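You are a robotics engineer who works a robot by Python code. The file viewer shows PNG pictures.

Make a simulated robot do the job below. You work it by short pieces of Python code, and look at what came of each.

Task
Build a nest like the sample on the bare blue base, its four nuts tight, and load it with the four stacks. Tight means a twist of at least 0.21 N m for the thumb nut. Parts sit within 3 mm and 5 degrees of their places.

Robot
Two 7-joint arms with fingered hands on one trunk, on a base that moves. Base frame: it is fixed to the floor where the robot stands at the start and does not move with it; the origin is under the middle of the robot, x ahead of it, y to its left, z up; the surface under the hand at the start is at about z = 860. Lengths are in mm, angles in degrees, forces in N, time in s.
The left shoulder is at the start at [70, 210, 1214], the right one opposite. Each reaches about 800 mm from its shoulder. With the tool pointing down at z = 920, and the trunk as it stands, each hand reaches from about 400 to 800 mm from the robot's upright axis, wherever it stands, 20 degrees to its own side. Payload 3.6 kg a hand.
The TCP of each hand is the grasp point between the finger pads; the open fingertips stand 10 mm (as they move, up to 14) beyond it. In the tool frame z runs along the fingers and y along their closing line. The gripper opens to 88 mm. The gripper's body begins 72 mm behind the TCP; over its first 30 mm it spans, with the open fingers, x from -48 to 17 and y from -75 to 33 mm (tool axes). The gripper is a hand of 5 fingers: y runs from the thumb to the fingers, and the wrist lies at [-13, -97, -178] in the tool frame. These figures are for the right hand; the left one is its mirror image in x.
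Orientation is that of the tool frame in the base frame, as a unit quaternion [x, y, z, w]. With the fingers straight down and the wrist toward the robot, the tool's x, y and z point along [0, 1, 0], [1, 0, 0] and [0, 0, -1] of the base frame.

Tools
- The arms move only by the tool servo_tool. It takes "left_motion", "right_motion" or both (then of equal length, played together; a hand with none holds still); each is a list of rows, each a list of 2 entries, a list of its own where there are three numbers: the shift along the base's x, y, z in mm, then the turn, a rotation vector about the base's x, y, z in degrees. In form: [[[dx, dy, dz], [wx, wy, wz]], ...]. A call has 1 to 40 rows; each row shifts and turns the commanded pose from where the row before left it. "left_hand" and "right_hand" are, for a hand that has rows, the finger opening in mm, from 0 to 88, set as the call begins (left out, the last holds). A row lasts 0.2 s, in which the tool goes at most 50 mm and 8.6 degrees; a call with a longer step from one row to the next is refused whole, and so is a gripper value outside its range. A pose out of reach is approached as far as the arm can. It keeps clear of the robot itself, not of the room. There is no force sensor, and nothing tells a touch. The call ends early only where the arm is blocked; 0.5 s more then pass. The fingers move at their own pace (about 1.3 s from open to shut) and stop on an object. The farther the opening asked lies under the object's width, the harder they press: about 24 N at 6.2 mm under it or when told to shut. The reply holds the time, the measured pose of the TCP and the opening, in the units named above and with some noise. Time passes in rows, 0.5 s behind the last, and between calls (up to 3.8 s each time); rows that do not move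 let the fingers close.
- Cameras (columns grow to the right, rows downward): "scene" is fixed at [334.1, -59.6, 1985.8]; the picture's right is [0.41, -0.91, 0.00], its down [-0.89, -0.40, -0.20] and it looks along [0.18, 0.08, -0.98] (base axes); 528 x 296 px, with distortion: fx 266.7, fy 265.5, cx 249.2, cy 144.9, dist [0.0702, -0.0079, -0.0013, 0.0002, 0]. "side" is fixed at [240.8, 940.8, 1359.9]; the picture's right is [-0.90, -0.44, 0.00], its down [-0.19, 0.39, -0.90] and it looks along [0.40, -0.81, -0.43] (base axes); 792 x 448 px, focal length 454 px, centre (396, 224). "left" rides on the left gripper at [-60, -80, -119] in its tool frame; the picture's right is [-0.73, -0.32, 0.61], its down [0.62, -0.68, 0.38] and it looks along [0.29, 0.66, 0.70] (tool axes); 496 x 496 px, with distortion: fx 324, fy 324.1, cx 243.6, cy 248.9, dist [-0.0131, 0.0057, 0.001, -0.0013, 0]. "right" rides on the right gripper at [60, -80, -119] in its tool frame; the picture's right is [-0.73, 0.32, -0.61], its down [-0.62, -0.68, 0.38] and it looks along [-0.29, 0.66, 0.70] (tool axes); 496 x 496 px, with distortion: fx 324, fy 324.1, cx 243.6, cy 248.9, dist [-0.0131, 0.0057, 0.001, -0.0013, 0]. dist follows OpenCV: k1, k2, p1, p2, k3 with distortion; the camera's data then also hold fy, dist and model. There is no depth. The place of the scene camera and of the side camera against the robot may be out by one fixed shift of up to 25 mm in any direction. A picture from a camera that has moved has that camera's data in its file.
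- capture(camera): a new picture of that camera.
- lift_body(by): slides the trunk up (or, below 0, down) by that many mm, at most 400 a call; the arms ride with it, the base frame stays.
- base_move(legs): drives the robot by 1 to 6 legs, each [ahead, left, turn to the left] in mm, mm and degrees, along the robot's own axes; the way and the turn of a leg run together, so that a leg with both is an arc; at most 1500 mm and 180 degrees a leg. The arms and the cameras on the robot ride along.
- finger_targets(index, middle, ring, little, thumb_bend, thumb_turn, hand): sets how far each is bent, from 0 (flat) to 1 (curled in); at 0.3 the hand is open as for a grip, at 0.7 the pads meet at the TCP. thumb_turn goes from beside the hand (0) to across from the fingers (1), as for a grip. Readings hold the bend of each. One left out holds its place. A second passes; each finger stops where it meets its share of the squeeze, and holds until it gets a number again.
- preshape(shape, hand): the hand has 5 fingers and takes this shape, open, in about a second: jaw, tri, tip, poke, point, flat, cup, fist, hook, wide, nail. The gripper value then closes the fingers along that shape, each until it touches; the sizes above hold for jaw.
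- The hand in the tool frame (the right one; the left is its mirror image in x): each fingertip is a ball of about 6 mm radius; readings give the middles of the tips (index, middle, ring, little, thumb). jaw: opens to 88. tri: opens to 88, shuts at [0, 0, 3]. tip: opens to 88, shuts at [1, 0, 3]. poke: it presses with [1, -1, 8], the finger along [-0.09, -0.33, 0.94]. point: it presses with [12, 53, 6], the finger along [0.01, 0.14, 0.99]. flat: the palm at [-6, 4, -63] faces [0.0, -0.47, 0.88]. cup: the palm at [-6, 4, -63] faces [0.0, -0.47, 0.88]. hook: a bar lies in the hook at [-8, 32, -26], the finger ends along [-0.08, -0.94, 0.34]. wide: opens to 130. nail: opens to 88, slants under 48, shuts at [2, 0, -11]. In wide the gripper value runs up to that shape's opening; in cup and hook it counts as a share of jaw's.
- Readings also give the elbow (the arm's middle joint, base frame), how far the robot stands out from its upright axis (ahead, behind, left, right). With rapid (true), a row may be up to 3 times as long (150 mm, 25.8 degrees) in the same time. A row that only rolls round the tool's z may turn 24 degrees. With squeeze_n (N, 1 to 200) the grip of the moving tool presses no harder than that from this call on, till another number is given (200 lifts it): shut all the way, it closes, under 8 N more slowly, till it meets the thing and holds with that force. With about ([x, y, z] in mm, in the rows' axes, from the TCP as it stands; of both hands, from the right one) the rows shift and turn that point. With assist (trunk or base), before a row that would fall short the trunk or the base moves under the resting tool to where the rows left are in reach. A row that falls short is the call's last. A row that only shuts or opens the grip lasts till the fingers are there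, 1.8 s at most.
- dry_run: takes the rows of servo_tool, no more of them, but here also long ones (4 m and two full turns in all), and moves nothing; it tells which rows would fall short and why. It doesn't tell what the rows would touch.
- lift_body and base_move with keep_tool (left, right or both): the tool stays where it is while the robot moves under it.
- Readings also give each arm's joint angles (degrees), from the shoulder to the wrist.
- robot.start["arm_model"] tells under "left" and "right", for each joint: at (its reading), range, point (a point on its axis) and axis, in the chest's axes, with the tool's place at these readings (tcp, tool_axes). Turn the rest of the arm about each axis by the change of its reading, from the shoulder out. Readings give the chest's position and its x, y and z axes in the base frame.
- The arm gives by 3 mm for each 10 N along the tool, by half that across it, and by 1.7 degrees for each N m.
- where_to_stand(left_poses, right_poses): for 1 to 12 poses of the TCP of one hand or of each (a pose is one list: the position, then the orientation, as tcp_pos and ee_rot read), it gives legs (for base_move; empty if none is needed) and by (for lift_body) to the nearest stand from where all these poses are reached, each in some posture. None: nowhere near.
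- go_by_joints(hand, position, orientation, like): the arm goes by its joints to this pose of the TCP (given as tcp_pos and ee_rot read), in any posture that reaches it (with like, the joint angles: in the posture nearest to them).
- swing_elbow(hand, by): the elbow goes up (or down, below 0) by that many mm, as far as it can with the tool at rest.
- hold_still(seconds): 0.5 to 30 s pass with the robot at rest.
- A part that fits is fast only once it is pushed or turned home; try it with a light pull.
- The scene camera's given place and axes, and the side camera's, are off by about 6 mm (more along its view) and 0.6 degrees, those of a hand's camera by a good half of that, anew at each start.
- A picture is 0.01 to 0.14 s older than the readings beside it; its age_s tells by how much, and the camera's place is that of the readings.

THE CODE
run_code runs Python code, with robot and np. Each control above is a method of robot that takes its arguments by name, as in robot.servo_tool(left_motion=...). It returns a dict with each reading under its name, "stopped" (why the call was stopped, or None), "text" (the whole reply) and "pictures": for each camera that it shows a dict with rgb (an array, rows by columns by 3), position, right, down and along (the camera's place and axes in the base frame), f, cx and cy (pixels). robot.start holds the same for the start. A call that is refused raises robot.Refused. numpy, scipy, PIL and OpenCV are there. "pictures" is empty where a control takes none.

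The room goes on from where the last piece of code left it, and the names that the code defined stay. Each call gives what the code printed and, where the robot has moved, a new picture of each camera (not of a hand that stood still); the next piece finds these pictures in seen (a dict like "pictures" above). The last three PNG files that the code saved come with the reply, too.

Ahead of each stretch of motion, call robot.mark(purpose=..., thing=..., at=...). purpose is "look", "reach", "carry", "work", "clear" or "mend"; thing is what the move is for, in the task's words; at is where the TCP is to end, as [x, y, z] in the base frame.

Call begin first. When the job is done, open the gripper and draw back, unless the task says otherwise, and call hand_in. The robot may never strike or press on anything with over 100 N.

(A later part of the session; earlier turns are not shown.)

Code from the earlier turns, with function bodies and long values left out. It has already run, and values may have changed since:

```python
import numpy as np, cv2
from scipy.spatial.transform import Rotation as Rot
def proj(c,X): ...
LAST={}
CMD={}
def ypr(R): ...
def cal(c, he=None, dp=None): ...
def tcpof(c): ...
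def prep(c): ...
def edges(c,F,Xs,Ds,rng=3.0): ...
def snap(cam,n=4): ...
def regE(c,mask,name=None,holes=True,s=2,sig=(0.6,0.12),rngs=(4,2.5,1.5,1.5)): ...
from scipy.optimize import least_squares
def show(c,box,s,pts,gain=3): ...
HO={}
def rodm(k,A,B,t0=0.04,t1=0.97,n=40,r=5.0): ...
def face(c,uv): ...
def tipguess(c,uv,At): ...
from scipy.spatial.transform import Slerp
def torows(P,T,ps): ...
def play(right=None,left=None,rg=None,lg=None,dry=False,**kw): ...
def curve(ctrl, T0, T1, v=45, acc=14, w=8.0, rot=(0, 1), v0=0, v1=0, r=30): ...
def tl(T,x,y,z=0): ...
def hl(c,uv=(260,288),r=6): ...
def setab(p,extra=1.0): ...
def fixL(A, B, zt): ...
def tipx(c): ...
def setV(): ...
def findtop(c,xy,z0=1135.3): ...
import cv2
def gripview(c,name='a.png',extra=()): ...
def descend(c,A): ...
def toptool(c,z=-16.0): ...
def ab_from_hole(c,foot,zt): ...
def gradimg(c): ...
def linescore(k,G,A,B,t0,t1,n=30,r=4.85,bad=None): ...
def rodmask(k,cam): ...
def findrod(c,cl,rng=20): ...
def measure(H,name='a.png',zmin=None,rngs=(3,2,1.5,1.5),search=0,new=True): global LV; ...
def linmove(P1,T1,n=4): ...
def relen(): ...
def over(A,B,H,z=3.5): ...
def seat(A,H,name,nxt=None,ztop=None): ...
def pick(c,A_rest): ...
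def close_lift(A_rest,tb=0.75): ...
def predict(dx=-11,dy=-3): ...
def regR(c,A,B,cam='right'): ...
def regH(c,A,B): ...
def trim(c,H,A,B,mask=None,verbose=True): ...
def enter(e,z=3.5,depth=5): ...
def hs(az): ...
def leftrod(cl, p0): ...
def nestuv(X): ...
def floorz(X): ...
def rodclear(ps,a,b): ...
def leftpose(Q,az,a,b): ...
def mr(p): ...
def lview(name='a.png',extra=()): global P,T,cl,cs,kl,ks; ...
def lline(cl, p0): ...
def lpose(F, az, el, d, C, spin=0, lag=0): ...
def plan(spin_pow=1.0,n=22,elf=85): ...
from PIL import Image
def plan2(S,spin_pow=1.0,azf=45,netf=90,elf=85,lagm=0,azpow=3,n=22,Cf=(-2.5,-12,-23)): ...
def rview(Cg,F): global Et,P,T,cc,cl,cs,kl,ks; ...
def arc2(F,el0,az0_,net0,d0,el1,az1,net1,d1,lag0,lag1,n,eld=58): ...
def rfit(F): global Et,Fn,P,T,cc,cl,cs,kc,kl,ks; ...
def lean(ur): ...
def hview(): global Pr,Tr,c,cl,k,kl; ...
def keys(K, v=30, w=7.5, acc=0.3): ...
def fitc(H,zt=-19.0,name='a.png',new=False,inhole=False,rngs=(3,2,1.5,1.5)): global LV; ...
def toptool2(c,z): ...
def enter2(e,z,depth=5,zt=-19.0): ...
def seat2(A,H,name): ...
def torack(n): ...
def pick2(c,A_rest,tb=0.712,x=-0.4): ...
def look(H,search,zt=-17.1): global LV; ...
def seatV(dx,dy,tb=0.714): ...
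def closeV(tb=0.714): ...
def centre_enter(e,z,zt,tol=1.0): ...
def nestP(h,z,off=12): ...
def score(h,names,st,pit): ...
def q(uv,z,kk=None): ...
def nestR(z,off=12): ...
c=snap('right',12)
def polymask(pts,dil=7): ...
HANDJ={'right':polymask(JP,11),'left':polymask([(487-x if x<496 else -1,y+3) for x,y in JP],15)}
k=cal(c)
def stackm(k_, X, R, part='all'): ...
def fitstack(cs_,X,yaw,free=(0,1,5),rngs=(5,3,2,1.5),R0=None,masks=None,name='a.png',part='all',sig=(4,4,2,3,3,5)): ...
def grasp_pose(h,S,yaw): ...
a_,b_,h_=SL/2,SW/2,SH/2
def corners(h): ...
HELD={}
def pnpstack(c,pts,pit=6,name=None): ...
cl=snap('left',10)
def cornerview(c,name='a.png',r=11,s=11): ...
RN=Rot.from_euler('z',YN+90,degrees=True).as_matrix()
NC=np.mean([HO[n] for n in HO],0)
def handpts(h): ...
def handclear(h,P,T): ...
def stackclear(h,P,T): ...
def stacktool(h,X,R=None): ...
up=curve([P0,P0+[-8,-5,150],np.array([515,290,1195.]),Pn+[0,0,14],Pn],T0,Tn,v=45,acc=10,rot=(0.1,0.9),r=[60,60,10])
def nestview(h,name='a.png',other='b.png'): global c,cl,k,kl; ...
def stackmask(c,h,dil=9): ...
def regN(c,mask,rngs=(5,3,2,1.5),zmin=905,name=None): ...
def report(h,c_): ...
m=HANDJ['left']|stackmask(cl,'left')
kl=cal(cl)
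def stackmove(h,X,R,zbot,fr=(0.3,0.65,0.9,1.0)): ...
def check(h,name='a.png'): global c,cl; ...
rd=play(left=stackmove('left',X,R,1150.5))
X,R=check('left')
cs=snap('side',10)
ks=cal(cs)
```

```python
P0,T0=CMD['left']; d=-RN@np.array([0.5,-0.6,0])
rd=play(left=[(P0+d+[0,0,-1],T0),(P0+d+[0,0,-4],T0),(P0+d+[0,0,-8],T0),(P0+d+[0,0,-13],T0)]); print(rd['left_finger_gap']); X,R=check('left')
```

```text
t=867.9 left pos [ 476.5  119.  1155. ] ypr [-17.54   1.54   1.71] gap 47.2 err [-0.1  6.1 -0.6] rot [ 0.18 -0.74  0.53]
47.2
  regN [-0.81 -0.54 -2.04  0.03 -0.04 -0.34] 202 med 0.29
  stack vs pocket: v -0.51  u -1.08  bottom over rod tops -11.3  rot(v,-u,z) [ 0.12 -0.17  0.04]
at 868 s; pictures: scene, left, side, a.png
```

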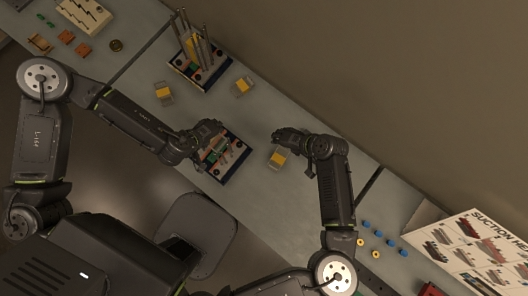

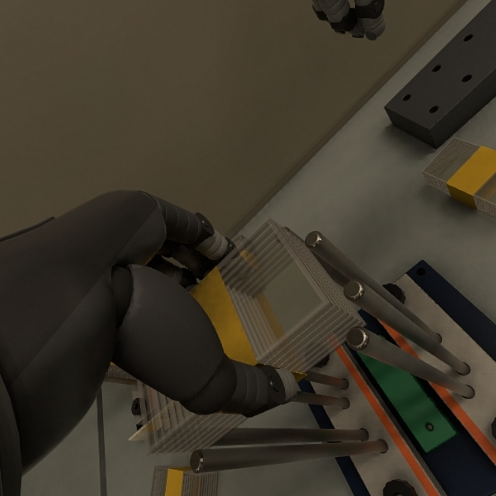

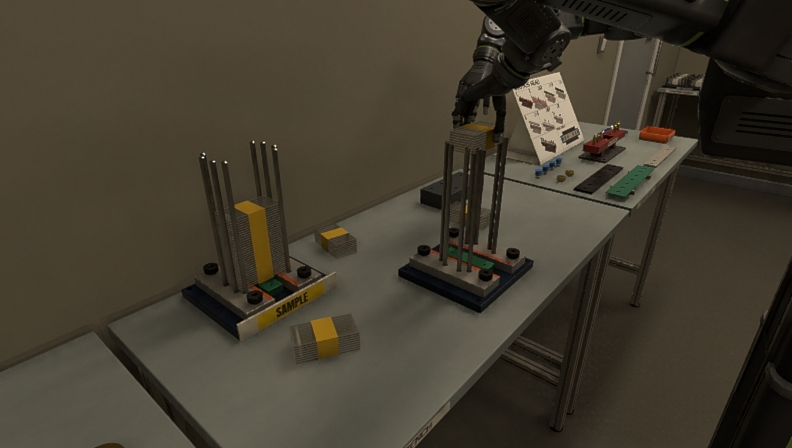

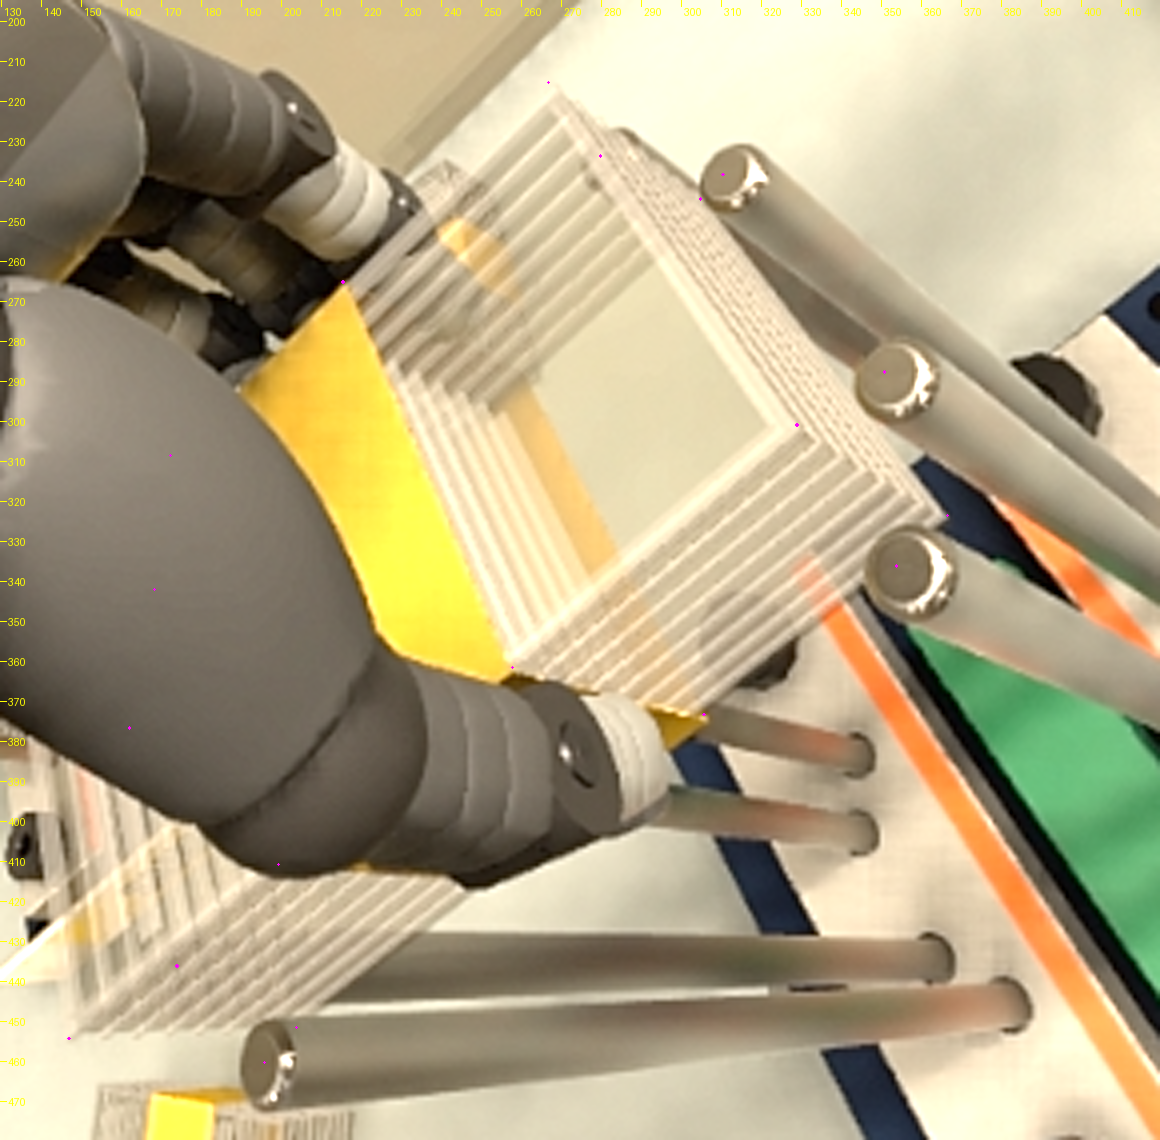

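```python
P0,T0=CMD['left']; d=RN@np.array([0.3,-0.7,0])
rd=play(left=curve([P0,P0+d+[0,0,-135]],T0,T0,v=24,acc=9)); print(rd['left_finger_gap'],rd['left_joint angles']); X,R=check('left'); print(handclear('left',*tcpof(cl)))
cs=snap('side',10); c=snap('right',8); W_=Image.new('RGB',(1600,900)); W_.paste(show(cs,(420,80,560,260),5,[],gain=2.6),(0,0)); W_.paste(show(c,(100,0,325,225),4,[],gain=2.8),(700,0)); W_.save('b.png')
```

```text
t=870.0 left pos [ 477.6  116.8 1021.5] ypr [-17.54   1.54   1.71] gap 47.3 err [0.3 3.8 0.9] rot [ 0.18 -0.74  0.53]
47.3 [91.4, 22.7, -122.1, 116.9, 33.1, -67.6, 105.4]
  regN [-0.79 -1.44 -0.   -0.07  0.1  -0.27] 95 med 0.30
  stack vs pocket: v -0.72  u 0.39  bottom over rod tops -145.8  rot(v,-u,z) [ 0.3  -0.11  0.15]
(np.float64(7.7), 'Rnc', [-15.0, -33.0, -112.0])
at 870 s; pictures: scene, left, side, a.png, b.png
```

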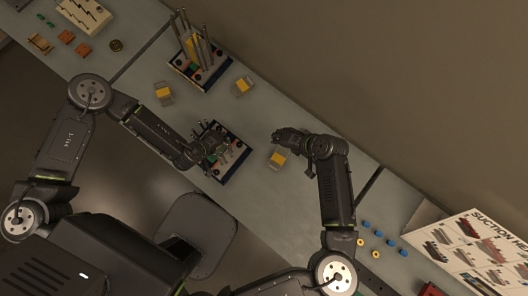

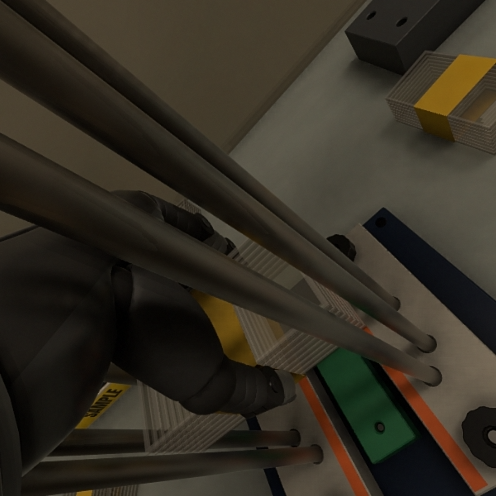

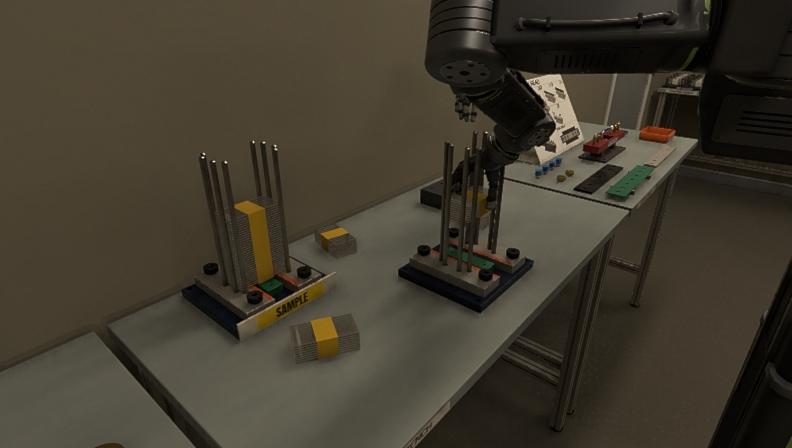

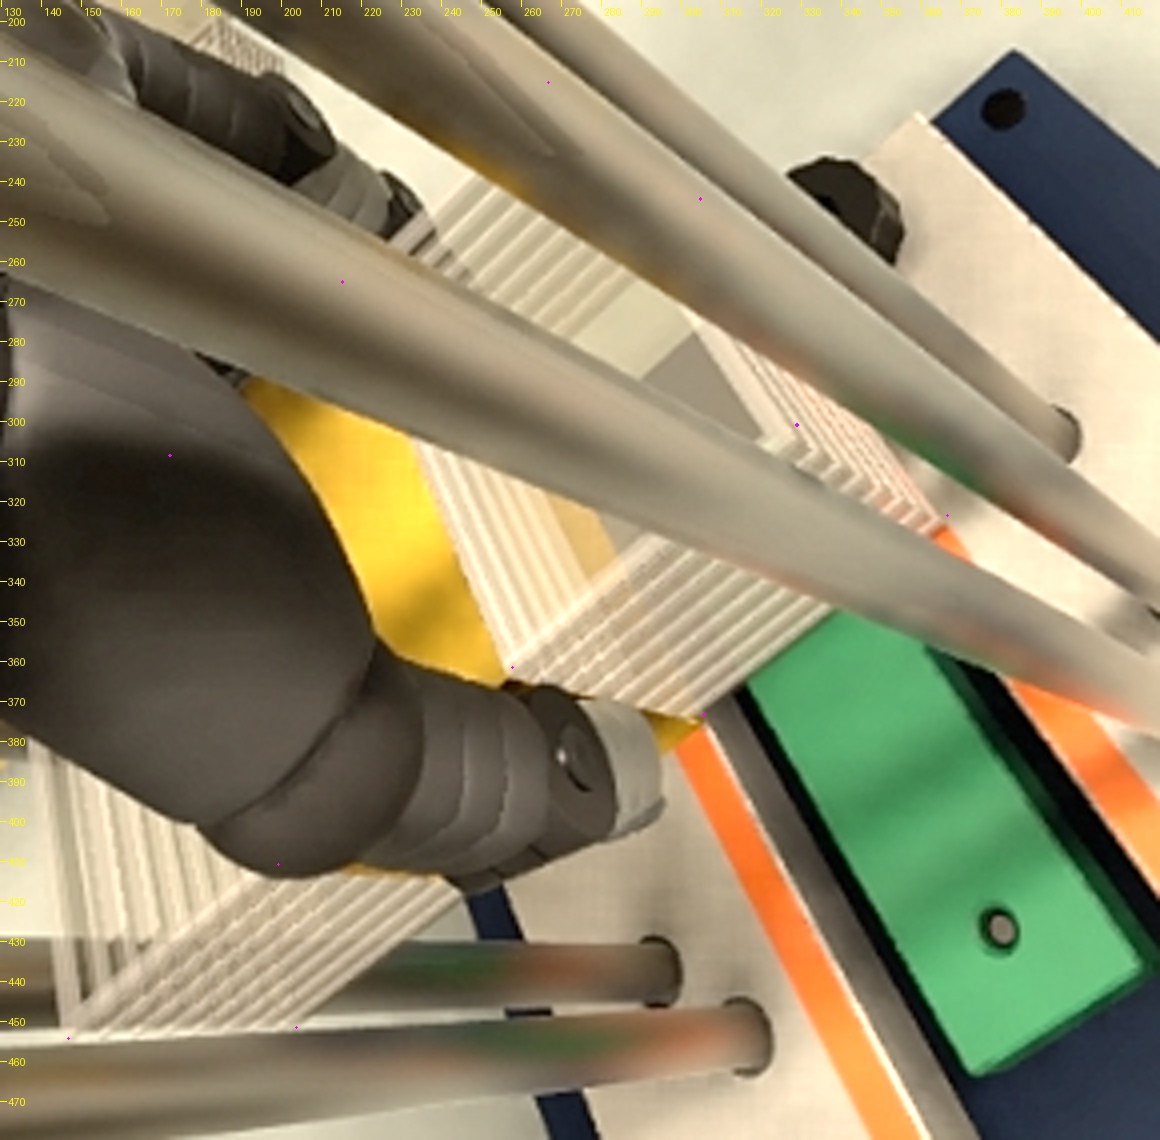

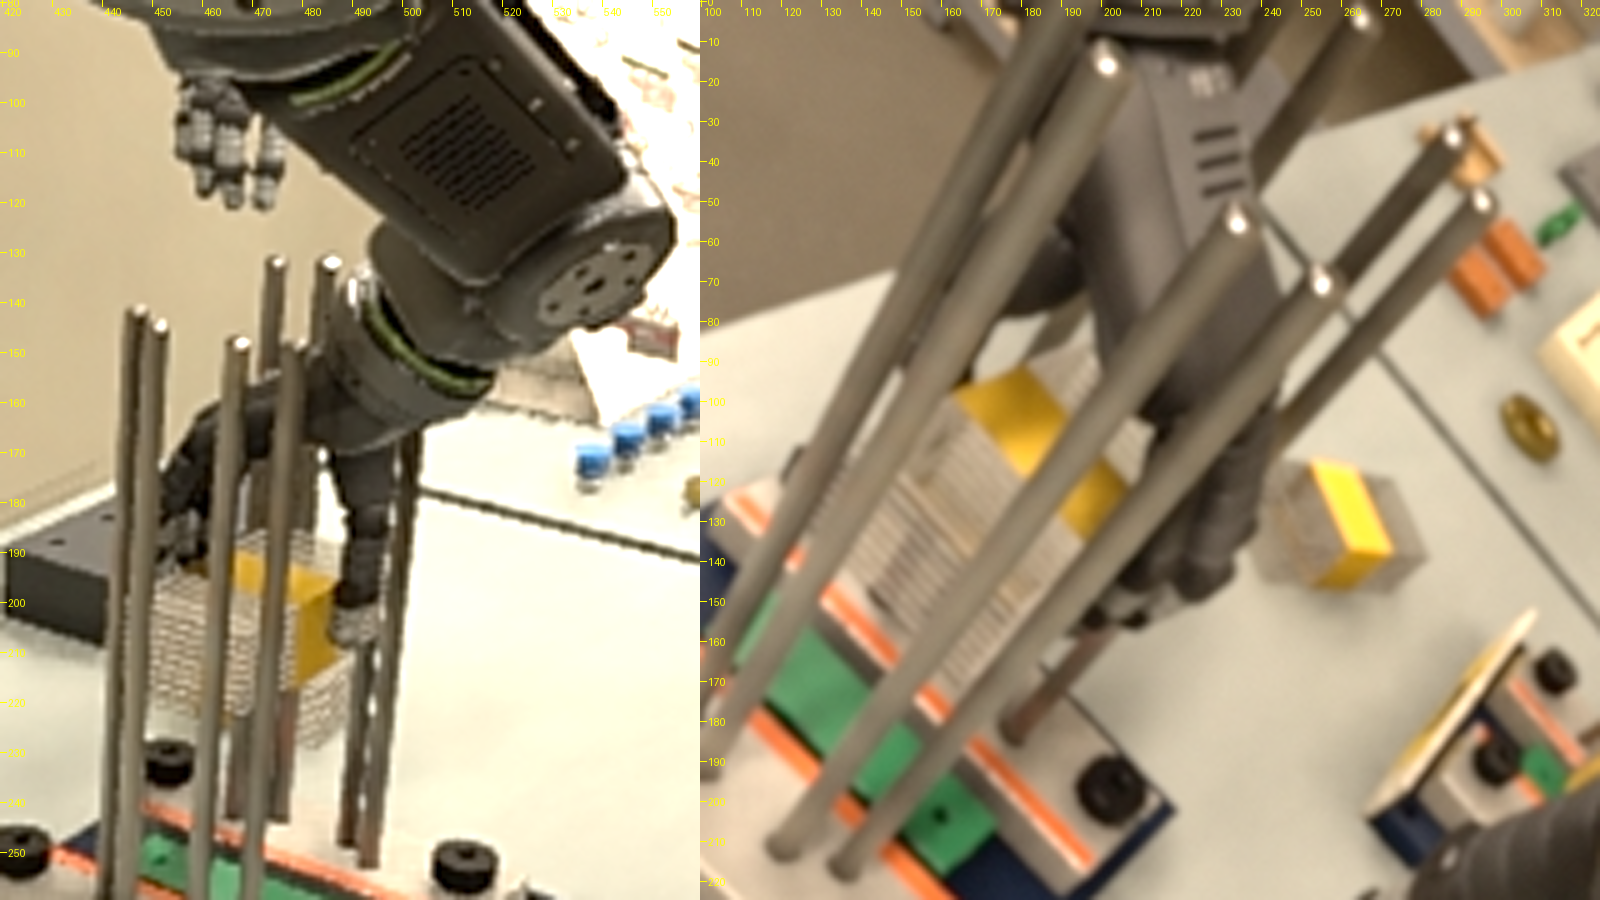

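```python
rd=LAST['rd']; El=np.array(rd['left_elbow']); P,T=tcpof(cl); Wr=P+T@[13,-97,-178]; ch=np.array(rd['chest position']); Ax=np.array(rd['chest axes']); Sh=ch+Ax.T@[67.5,210.7,0]
print('elbow',El,'wrist',Wr.round(0),'shoulder',Sh.round(0),np.linalg.norm(El-Wr),np.linalg.norm(El-Sh))
def elbows(Sh,Wr,lu,lf,side,psis):
    n=Wr-Sh; D=np.linalg.norm(n); n/=D; a=(lu*lu-lf*lf+D*D)/(2*D); r=np.sqrt(lu*lu-a*a); dn=np.array([0,0,-1.])+n*n[2]; dn/=np.linalg.norm(dn); out=np.cross(dn,n)*(-side)
    return [Sh+n*a+r*(np.cos(np.radians(p))*dn+np.sin(np.radians(p))*out) for p in psis]
lu,lf=np.linalg.norm(El-Sh),np.linalg.norm(El-Wr)
ps_=np.arange(60,170,5); print('psi now',ps_[np.argmin([np.linalg.norm(e-El) for e in elbows(Sh,Wr,lu,lf,1,ps_)])],min(np.linalg.norm(e-El) for e in elbows(Sh,Wr,lu,lf,1,ps_)))
def foreclear(Wr,El):
    X=Wr+np.linspace(0,1,30)[:,None]*(El-Wr); return min((round(np.hypot(np.linalg.norm(X[:,:2]-HO[n][:2],axis=1),np.maximum(0,X[:,2]-1147)).min()-4.9),n) for n in HO)
print('now',foreclear(Wr,El))
for dz in (-50,-103):
    W2=Wr+[0,0,dz]; print(dz,[(p,e.round(0).tolist(),foreclear(W2,e)) for p,e in zip((80,100,120,135),elbows(Sh,W2,lu,lf,1,(80,100,120,135)))])
```

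```text
elbow [ 414.6  408.8 1345.5] wrist [ 382.  155. 1196.] shoulder [ 115.  347. 1352.] 296.0720352403402 305.930324213397
psi now 110 1.0523967120704003
now (88, 'Lnc')
-50 [(80, [369.0, 444.0, 1211.0], (70, 'Lnc')), (100, [403.0, 419.0, 1279.0], (68, 'Lnc')), (120, [420.0, 374.0, 1343.0], (68, 'Lnc')), (135, [419.0, 329.0, 1383.0], (70, 'Lnc'))]
-103 [(80, [359.0, 435.0, 1188.0], (71, 'Lnc')), (100, [396.0, 407.0, 1248.0], (67, 'Lnc')), (120, [417.0, 361.0, 1303.0], (63, 'Lnc')), (135, [419.0, 317.0, 1338.0], (61, 'Lnc'))]
at 870 s; pictures: none, as the robot has not moved
```

```python
import inspect
print(CMD['left'][0],ypr(CMD['left'][1]),CMD['right'][0],ypr(CMD['right'][1]))
X,R=check('left')
```

```text
[ 477.31  112.98 1020.56] [-18.09   0.89   1.31] [ 548. -112. 1140.] [84. -0.  0.]
  regN [-0.78 -1.43  0.   -0.07  0.06 -0.28] 95 med 0.30
  stack vs pocket: v -0.70  u 0.41  bottom over rod tops -145.7  rot(v,-u,z) [ 0.25 -0.12  0.15]
at 870 s; pictures: a.png
```

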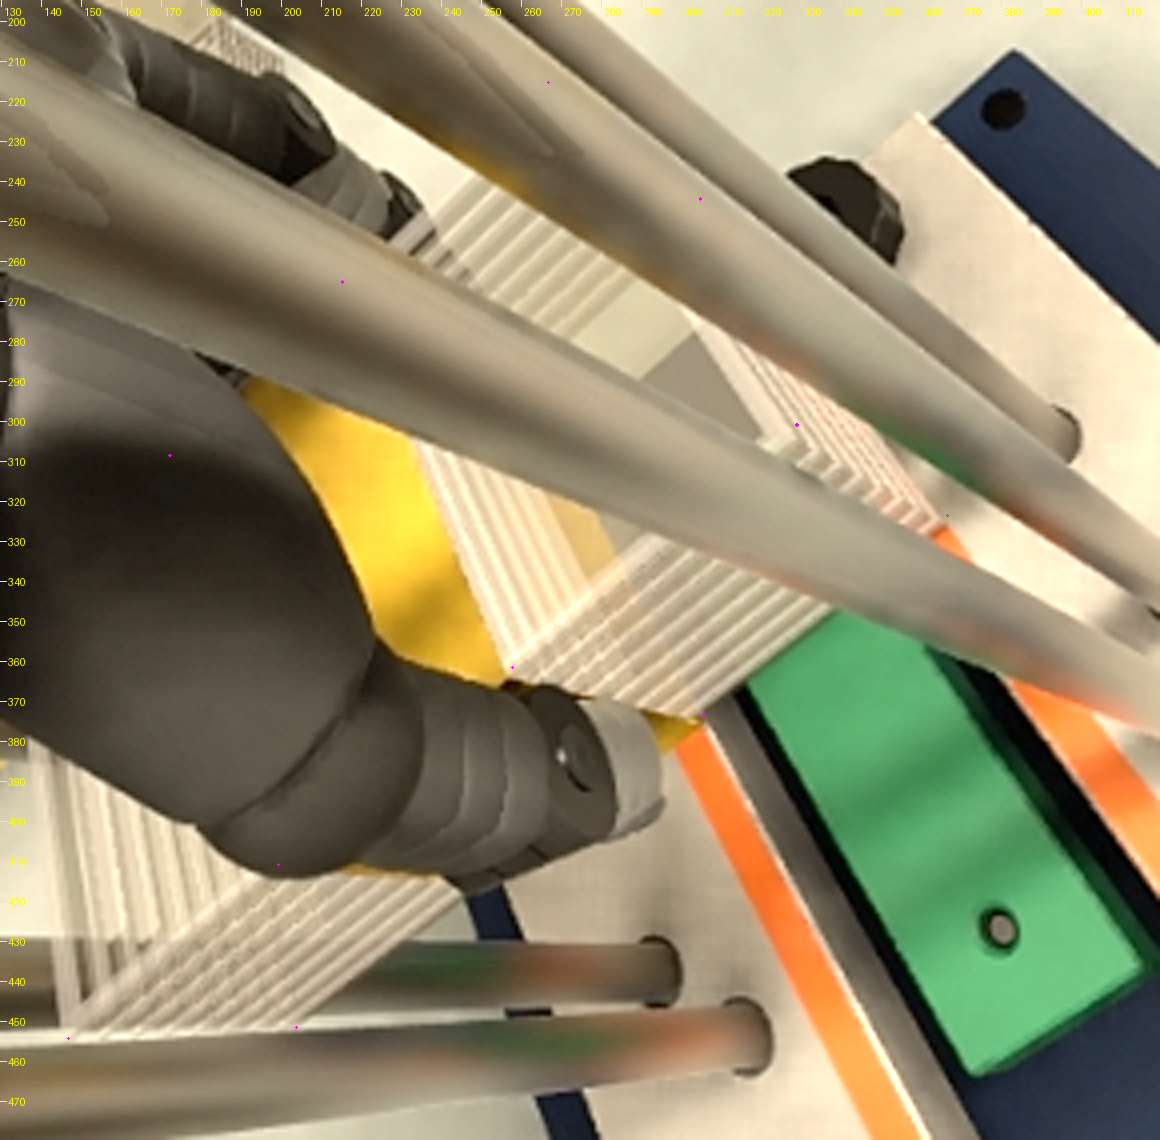

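```python
P0,T0=CMD['left']
P1=P0+np.array([0,0,-88.])+RN[:,0]*0.4
robot.mark(purpose='carry',thing='first stack',at=[float(x) for x in P0+np.array([0,0,-104.])])
rd=play(left=curve([P0,P1],T0,T0,v=24,acc=8))
X,R=check('left')
print(LAST['rd']['text'][:1500])
```

```text
t=871.8 left pos [477.3 118.  931.3] ypr [-17.54   1.54   1.71] gap 47.3 err [-0.1  4.6 -1.3] rot [ 0.18 -0.74  0.53]
  regN [-0.6  -0.66  0.1  -0.08  0.15 -0.3 ] 41 med 0.26
  stack vs pocket: v -0.10  u 0.13  bottom over rod tops -233.4  rot(v,-u,z) [ 0.34 -0.05  0.12]
time: 871.8
left_tcp_pos: [477.3, 118.0, 931.3]
left_ee_rot: [0.807, 0.591, 0.02, 0.002]
left_finger_gap: 47.3
left_shape: jaw
left_bend: [0.5, 0.5, 0.51, 0.52, 0.49, 0.99]
left_fingertips: [[-5.2, 28.7, 3.8], [9.4, 28.1, 2.8], [23.7, 26.6, -0.2], [35.7, 27.2, -10.0], [0.3, -34.7, 2.0]]
left_joint angles: [80.1, 18.7, -126.9, 105.4, 22.0, -62.9, 109.9]
left_elbow: [412.8, 388.8, 1282.9]
right_tcp_pos: [546.1, -108.7, 1140.3]
right_ee_rot: [0.053, 0.999, -0.002, 0.001]
right_finger_gap: 75.8
right_shape: jaw
right_bend: [0.36, 0.36, 0.35, 0.36, 0.36, 0.98]
right_fingertips: [[4.8, 43.6, 3.4], [-10.2, 44.2, 2.9], [-22.5, 44.7, -0.2], [-35.2, 44.4, -13.5], [0.2, -45.2, 2.3]]
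right_joint angles: [90.5, 46.3, -96.7, 77.8, 125.6, -67.1, -68.3]
right_elbow: [271.8, -296.2, 1351.6]
left joints allow a turn about the tool's z of: [180.0, -110.0]
trunk travel left (down, up): [-886.0, 54.0]
robot x, y, heading: [20.3, 148.6, -6.8]
stands out: [617.0, 267.0, 354.0, 481.0]
chest position: [20.4, 146.5, 1353.7]
chest axes: [[0.9928, -0.1195, -0.0034], [0.1195, 0.9928, 0.0007], [0.0032, -0.0011, 1.0]]
at 872 s; pictures: scene, left, side, a.png
```

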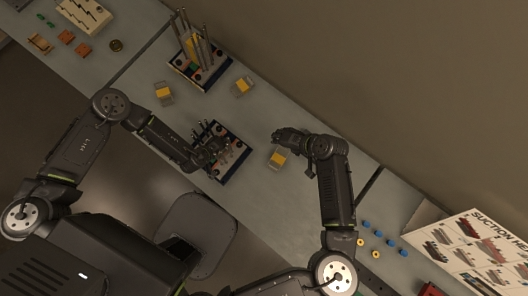

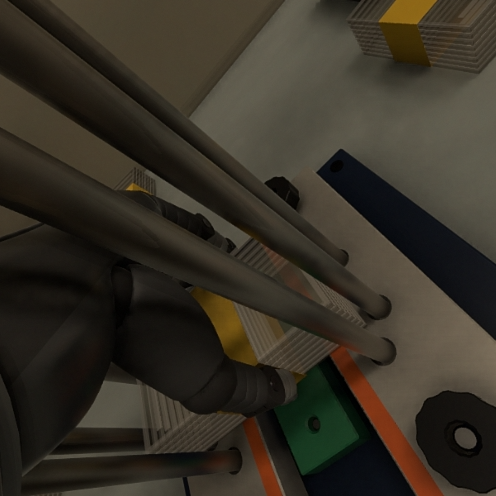

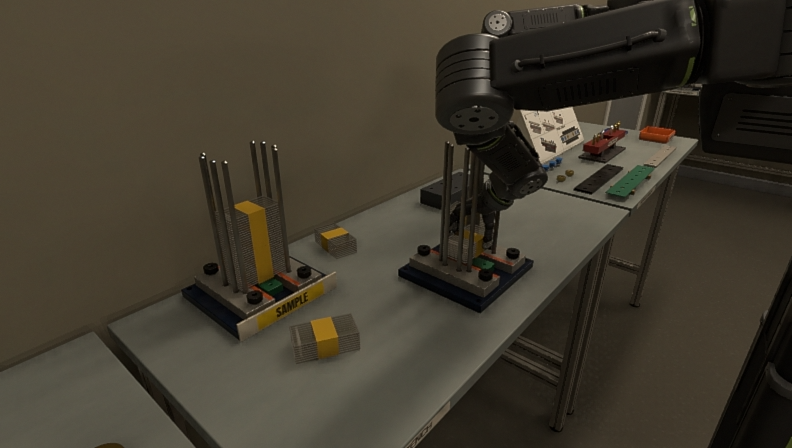

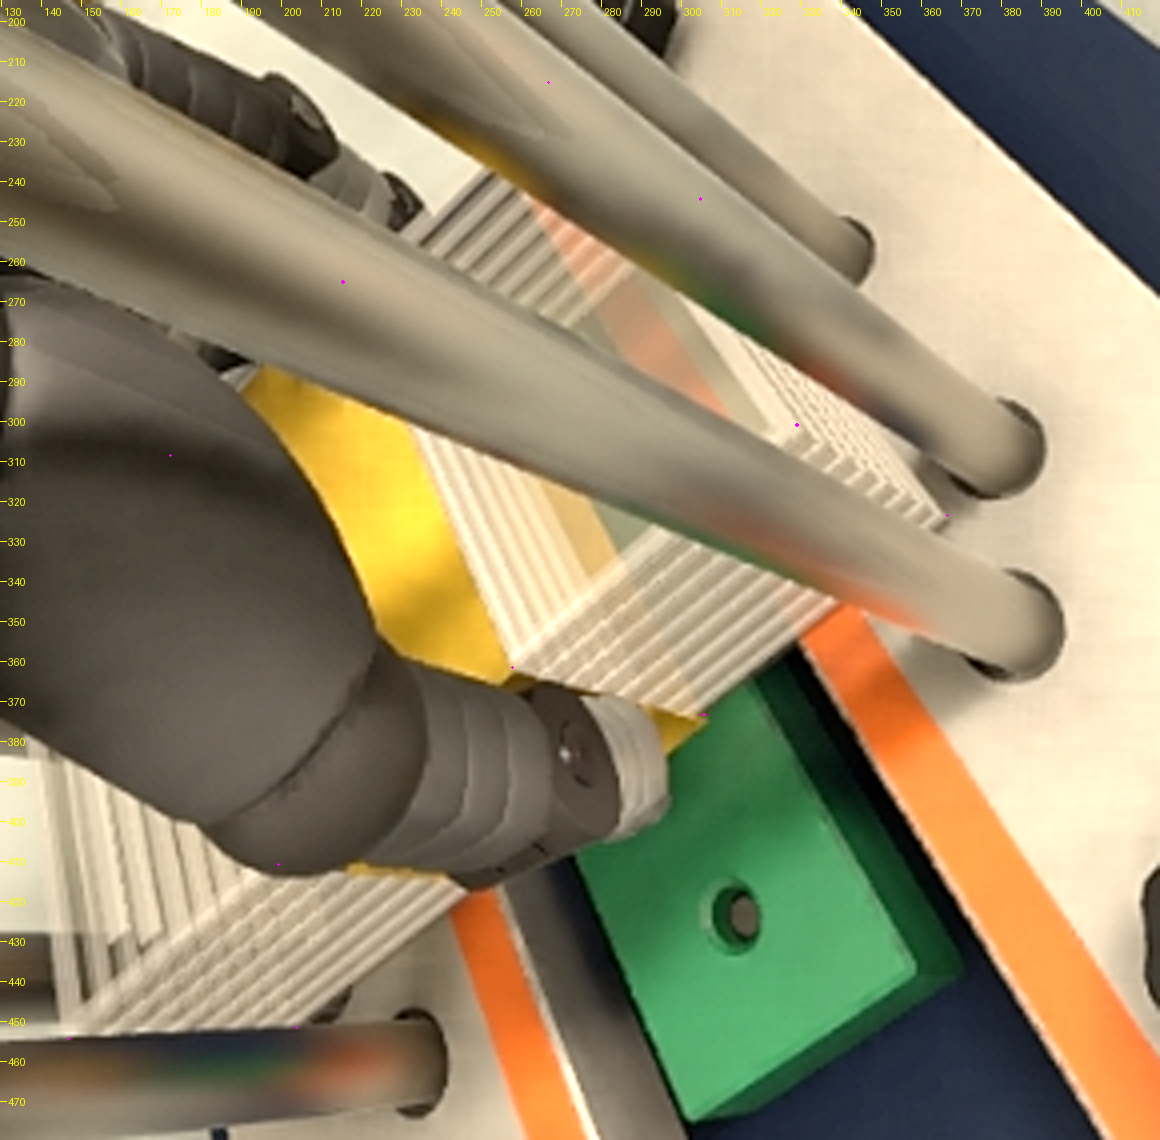

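```python
P0,T0=CMD['left']
rd=play(left=[(P0+np.array([0,0,-d]),T0) for d in (7,13,16,17)])
X,R=check('left')
print(LAST['rd']['left_elbow'])
```

```text
t=872.9 left pos [477.3 118.4 918.2] ypr [-17.63   1.79   1.67] gap 43.7 err [-0.1  5.   2.6] rot [ 0.07 -0.97  0.43]
  regN [-0.81 -0.13 -0.01  0.    0.1  -0.22] 35 med 0.32
  stack vs pocket: v 0.20  u 0.38  bottom over rod tops -247.8  rot(v,-u,z) [ 0.04 -0.1   0.14]
[400.9, 391.1, 1260.9]
at 873 s; pictures: scene, left, side, a.png
```

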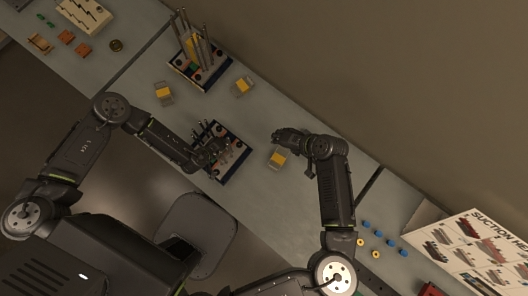

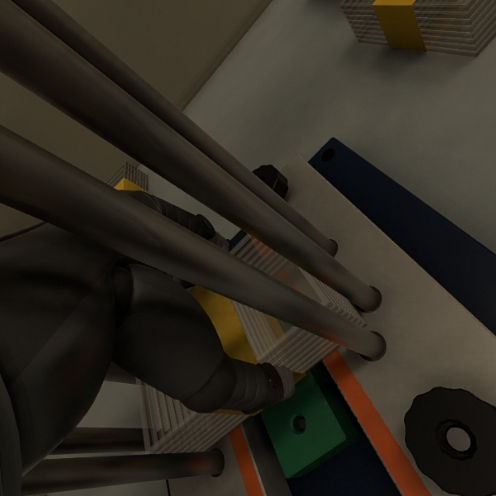

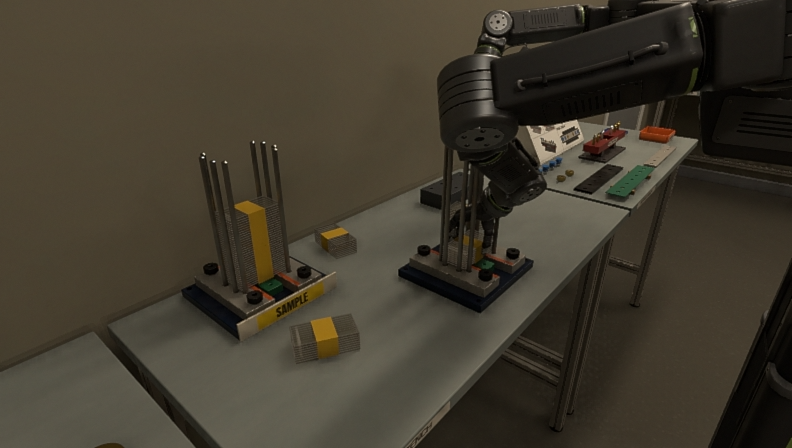

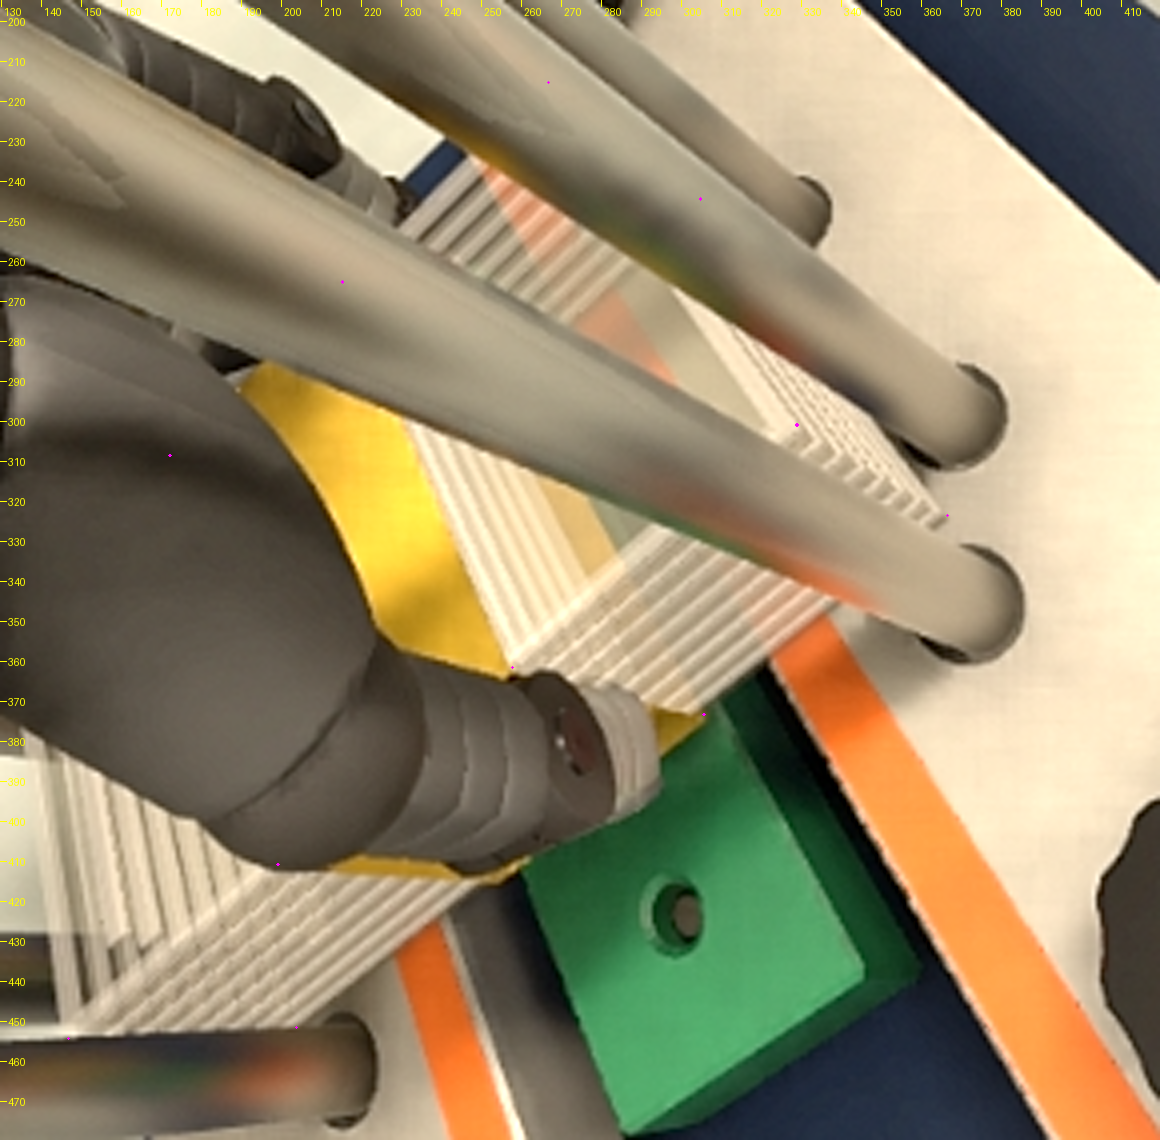

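```python
cs=[snap('scene'),snap('side')]
S1=fitstack(cs,(610,462,877.3),-44,name='a.png')
print(S1)
S4=fitstack([cs[0]],(549.5,-112.4,877.3),82.9,name='b.png')
print(S4)
print(grasp_pose('left',S1,-44))
```

```text
stack [613.4 460.3 877.3] yaw -44.57 tilt [0. 0.] [102, 102] med 0.15
(array([613.42, 460.25, 877.3 ]), array([[ 0.7 , -0.71,  0.  ],
       [ 0.71,  0.7 ,  0.  ],
       [ 0.  ,  0.  ,  1.  ]]))
  stack [ 550.  -112.4  877.3] yaw 82.36 tilt [0. 0.] [101] med 0.17
(array([ 550.01, -112.4 ,  877.3 ]), array([[-0.99, -0.13,  0.  ],
       [ 0.13, -0.99,  0.  ],
       [ 0.  ,  0.  ,  1.  ]]))
(array([605.43, 451.98, 879.5 ]), array([[ 0.69,  0.72,  0.08],
       [ 0.72, -0.69, -0.07],
       [ 0.  ,  0.1 , -0.99]]))
at 873 s; pictures: a.png, b.png
```

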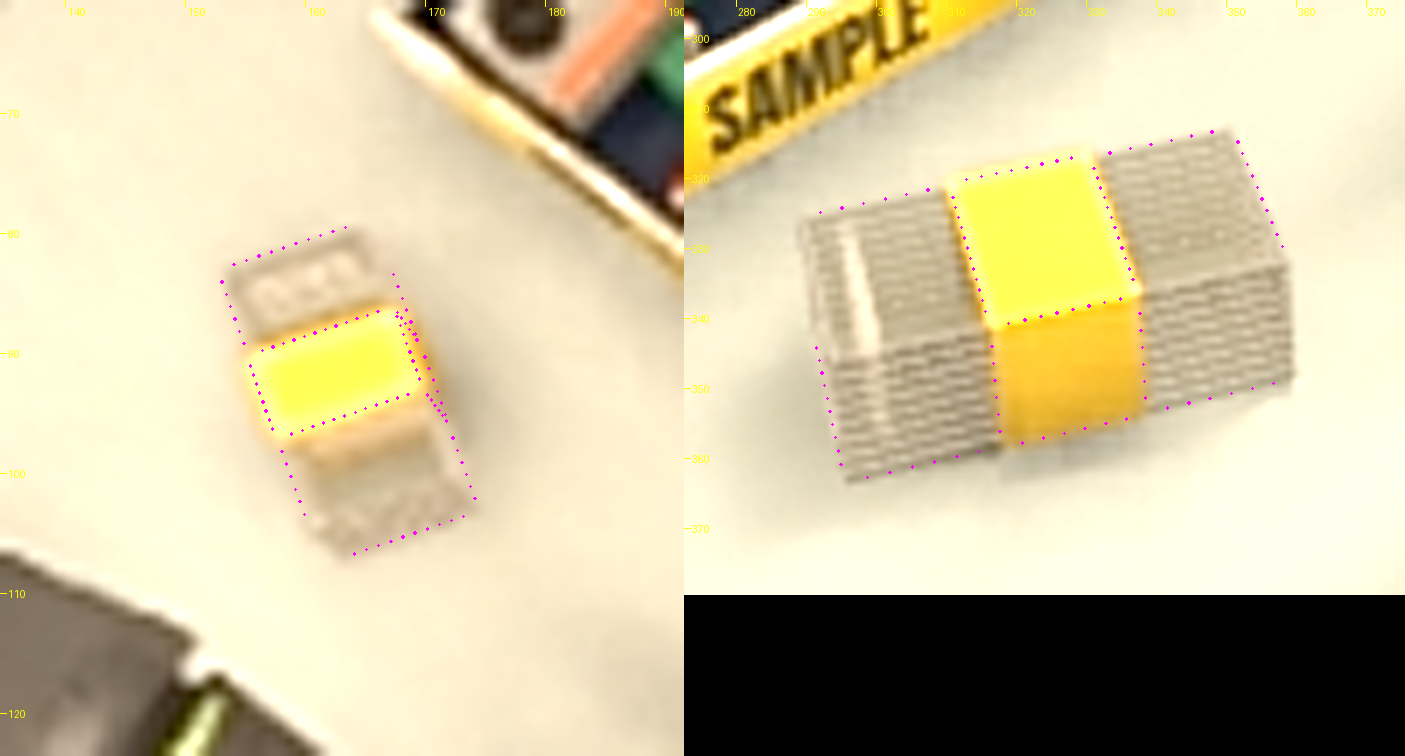

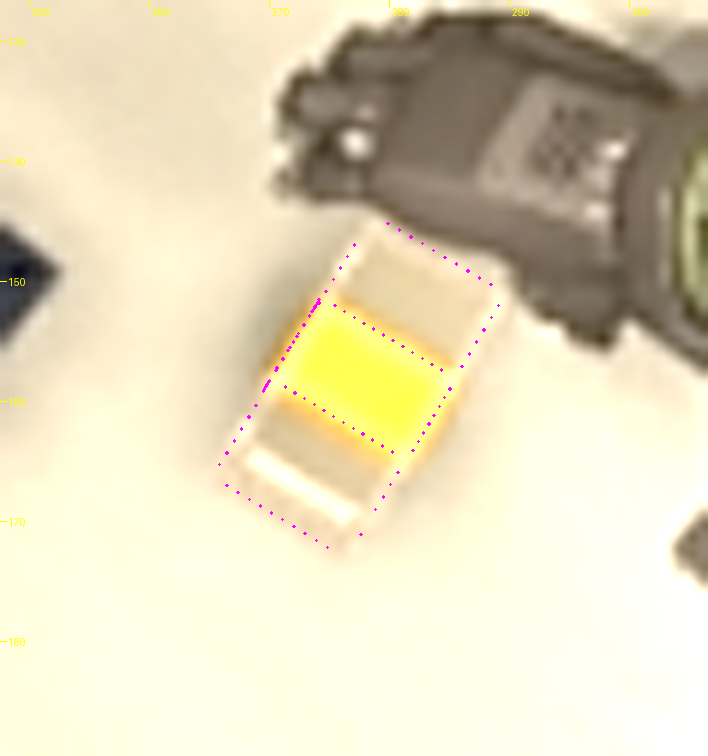

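```python
P0,T0=CMD['left']
Pu=P0+np.array([0,0,2.5]); Pt=np.r_[P0[:2],1180]
poses=[(Pu,T0)]*4+curve([Pu,Pt],T0,T0,v=36,acc=9)
robot.mark(purpose='clear',thing='first stack',at=[float(x) for x in Pt])
rd=play(left=poses,lg=68)
```

```text
t=876.4 left pos [ 477.2  119.2 1180.8] ypr [-17.39   1.27   1.34] gap 68.0 err [-0.2  5.8  0.8] rot [-0.09 -0.38  0.69]
at 876 s; pictures: scene, left, side
```

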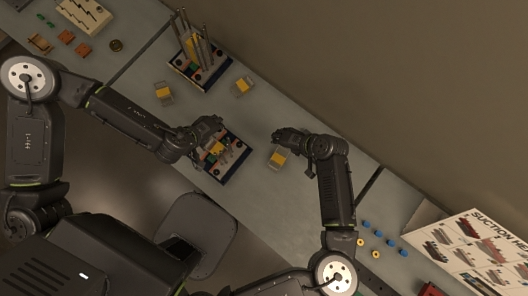

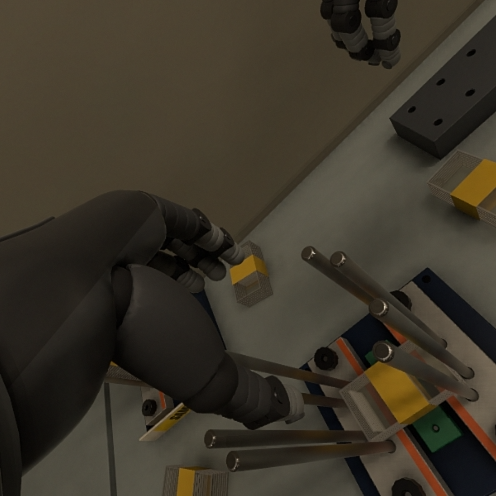

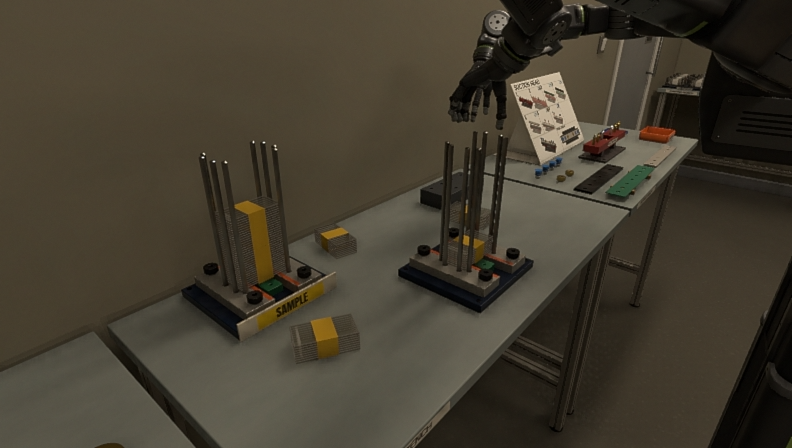

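```python
PgL,TgL=grasp_pose('left',S1,-44.6)
PgR,TgR=grasp_pose('right',S4,82.4)
print(PgL,ypr(TgL),PgR,ypr(TgR))
P0,T0=CMD['left']; Q0,U0=CMD['right']
hL=PgL+np.array([0,-4,85.]); hR=PgR+np.array([1.5,-3,85.])
pl=curve([P0,np.array([540,300,1185.]),np.r_[hL[:2],1060],hL],T0,TgL,v=45,acc=10,rot=(0.1,0.85),r=60)
pr=curve([Q0,hR],U0,TgR,v=20,acc=5)
print(len(pl),len(pr))
play(left=pl,right=pr,lg=72,rg=72,dry=True)
play(left=pl+[(hL-np.array([0,0,d]),TgL) for d in (40,85)],right=pr+[(hR-np.array([0,0,d]),TgR) for d in (40,85)],dry=True)
print([round(float(handclear('left',*p)),1) if np.isscalar(handclear('left',*p)) else handclear('left',*p) for p in pl])
```

```text
[605.34 452.07 879.5 ] [-44.6   6.    0. ] [ 538.61 -110.88  879.5 ] [82.4  6.   0. ]
15 13
[(np.float64(27.6), 'Lfc', [37.0, 30.0, 3.0]), (np.float64(21.6), 'Lfc', [37.0, 30.0, 3.0]), (np.float64(21.9), 'Lfc', [9.0, 30.0, 3.0]), (np.float64(24.4), 'Lne', [-0.0, -35.0, 2.0]), (np.float64(51.5), 'Lfe', [-5.0, 30.0, 3.0]), (np.float64(86.6), 'Lfe', [-5.0, 30.0, 3.0]), (np.float64(121.9), 'Lfe', [-5.0, 30.0, 3.0]), (np.float64(154.5), 'Lfe', [-5.0, 43.0, -19.0]), (np.float64(184.9), 'Lfe', [-5.0, 48.0, -33.0]), (np.float64(216.8), 'Lfe', [-5.0, 48.0, -33.0]), (np.float64(239.7), 'Lfe', [-5.0, 48.0, -33.0]), (np.float64(248.1), 'Lfe', [-5.0, 48.0, -33.0]), (np.float64(248.9), 'Lfe', [-5.0, 48.0, -33.0]), (np.float64(248.9), 'Lfe', [-5.0, 48.0, -33.0]), (np.float64(248.9), 'Lfe', [-5.0, 48.0, -33.0])]
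at 876 s; pictures: scene, side
```

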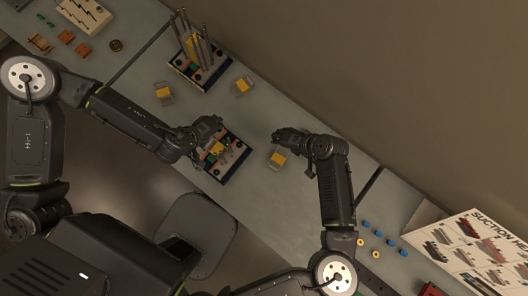

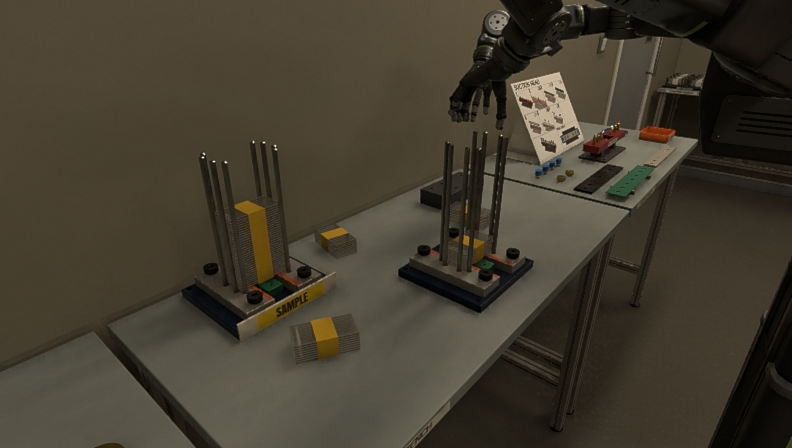

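```python
r_=play(left=pl,right=pr,lg=72,rg=72,dry=True); print(r_ if not isinstance(r_,dict) else r_.get('text'))
robot.mark(purpose='reach',thing='second and third stacks',at=[float(x) for x in PgR])
rd=play(left=pl,right=pr,lg=72,rg=72)
cR=snap('right'); cL=snap('left')
regE(cR,HANDJ['right'],sig=(2,0.2))
SR=fitstack([cR],S4[0],82.4,name='a.png')
regE(cL,HANDJ['left'],sig=(2,0.2))
SL=fitstack([cL],S1[0],-44.6,name='b.png')
print(tcpof(cR)[0]-CMD['right'][0],tcpof(cL)[0]-CMD['left'][0])
```

```text
every row is in reach
left fingertips at the last pose, as now bent (base frame): [[630.0, 421.0, 965.0], [640.0, 431.0, 965.0], [650.0, 442.0, 968.0], [658.0, 451.0, 980.0], [576.0, 481.0, 957.0]]
right fingertips at the last pose, as now bent (base frame): [[539.0, -64.0, 967.0], [554.0, -66.0, 967.0], [567.0, -67.0, 970.0], [580.0, -71.0, 984.0], [533.0, -152.0, 958.0]]
t=880.6 right pos [ 539.3 -108.4  965.2] ypr [82.43  5.39  0.13] gap 70.7 err [-0.8  5.5  0.7] rot [-0.59  0.21  0.03]
t=880.6 left pos [605.2 453.3 965.8] ypr [-44.26   6.37   0.05] gap 70.8 err [-0.1  5.2  1.3] rot [-0.22 -0.3   0.34]
  regE dp [ 0.95  0.34 -0.29  0.02  0.24  0.12] n 244 med 0.45
  stack [ 550.  -112.5  877.3] yaw 83.10 tilt [0. 0.] [81] med 0.23
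  regE dp [0. 0. 0. 0. 0. 0.] n 0 med nan
  stack [615.3 460.4 877.3] yaw -44.00 tilt [0. 0.] [78] med 0.39
[-0.44  4.8  -0.11] [0.08 3.78 1.25]
at 881 s; pictures: scene, right, left, side, a.png, b.png
```

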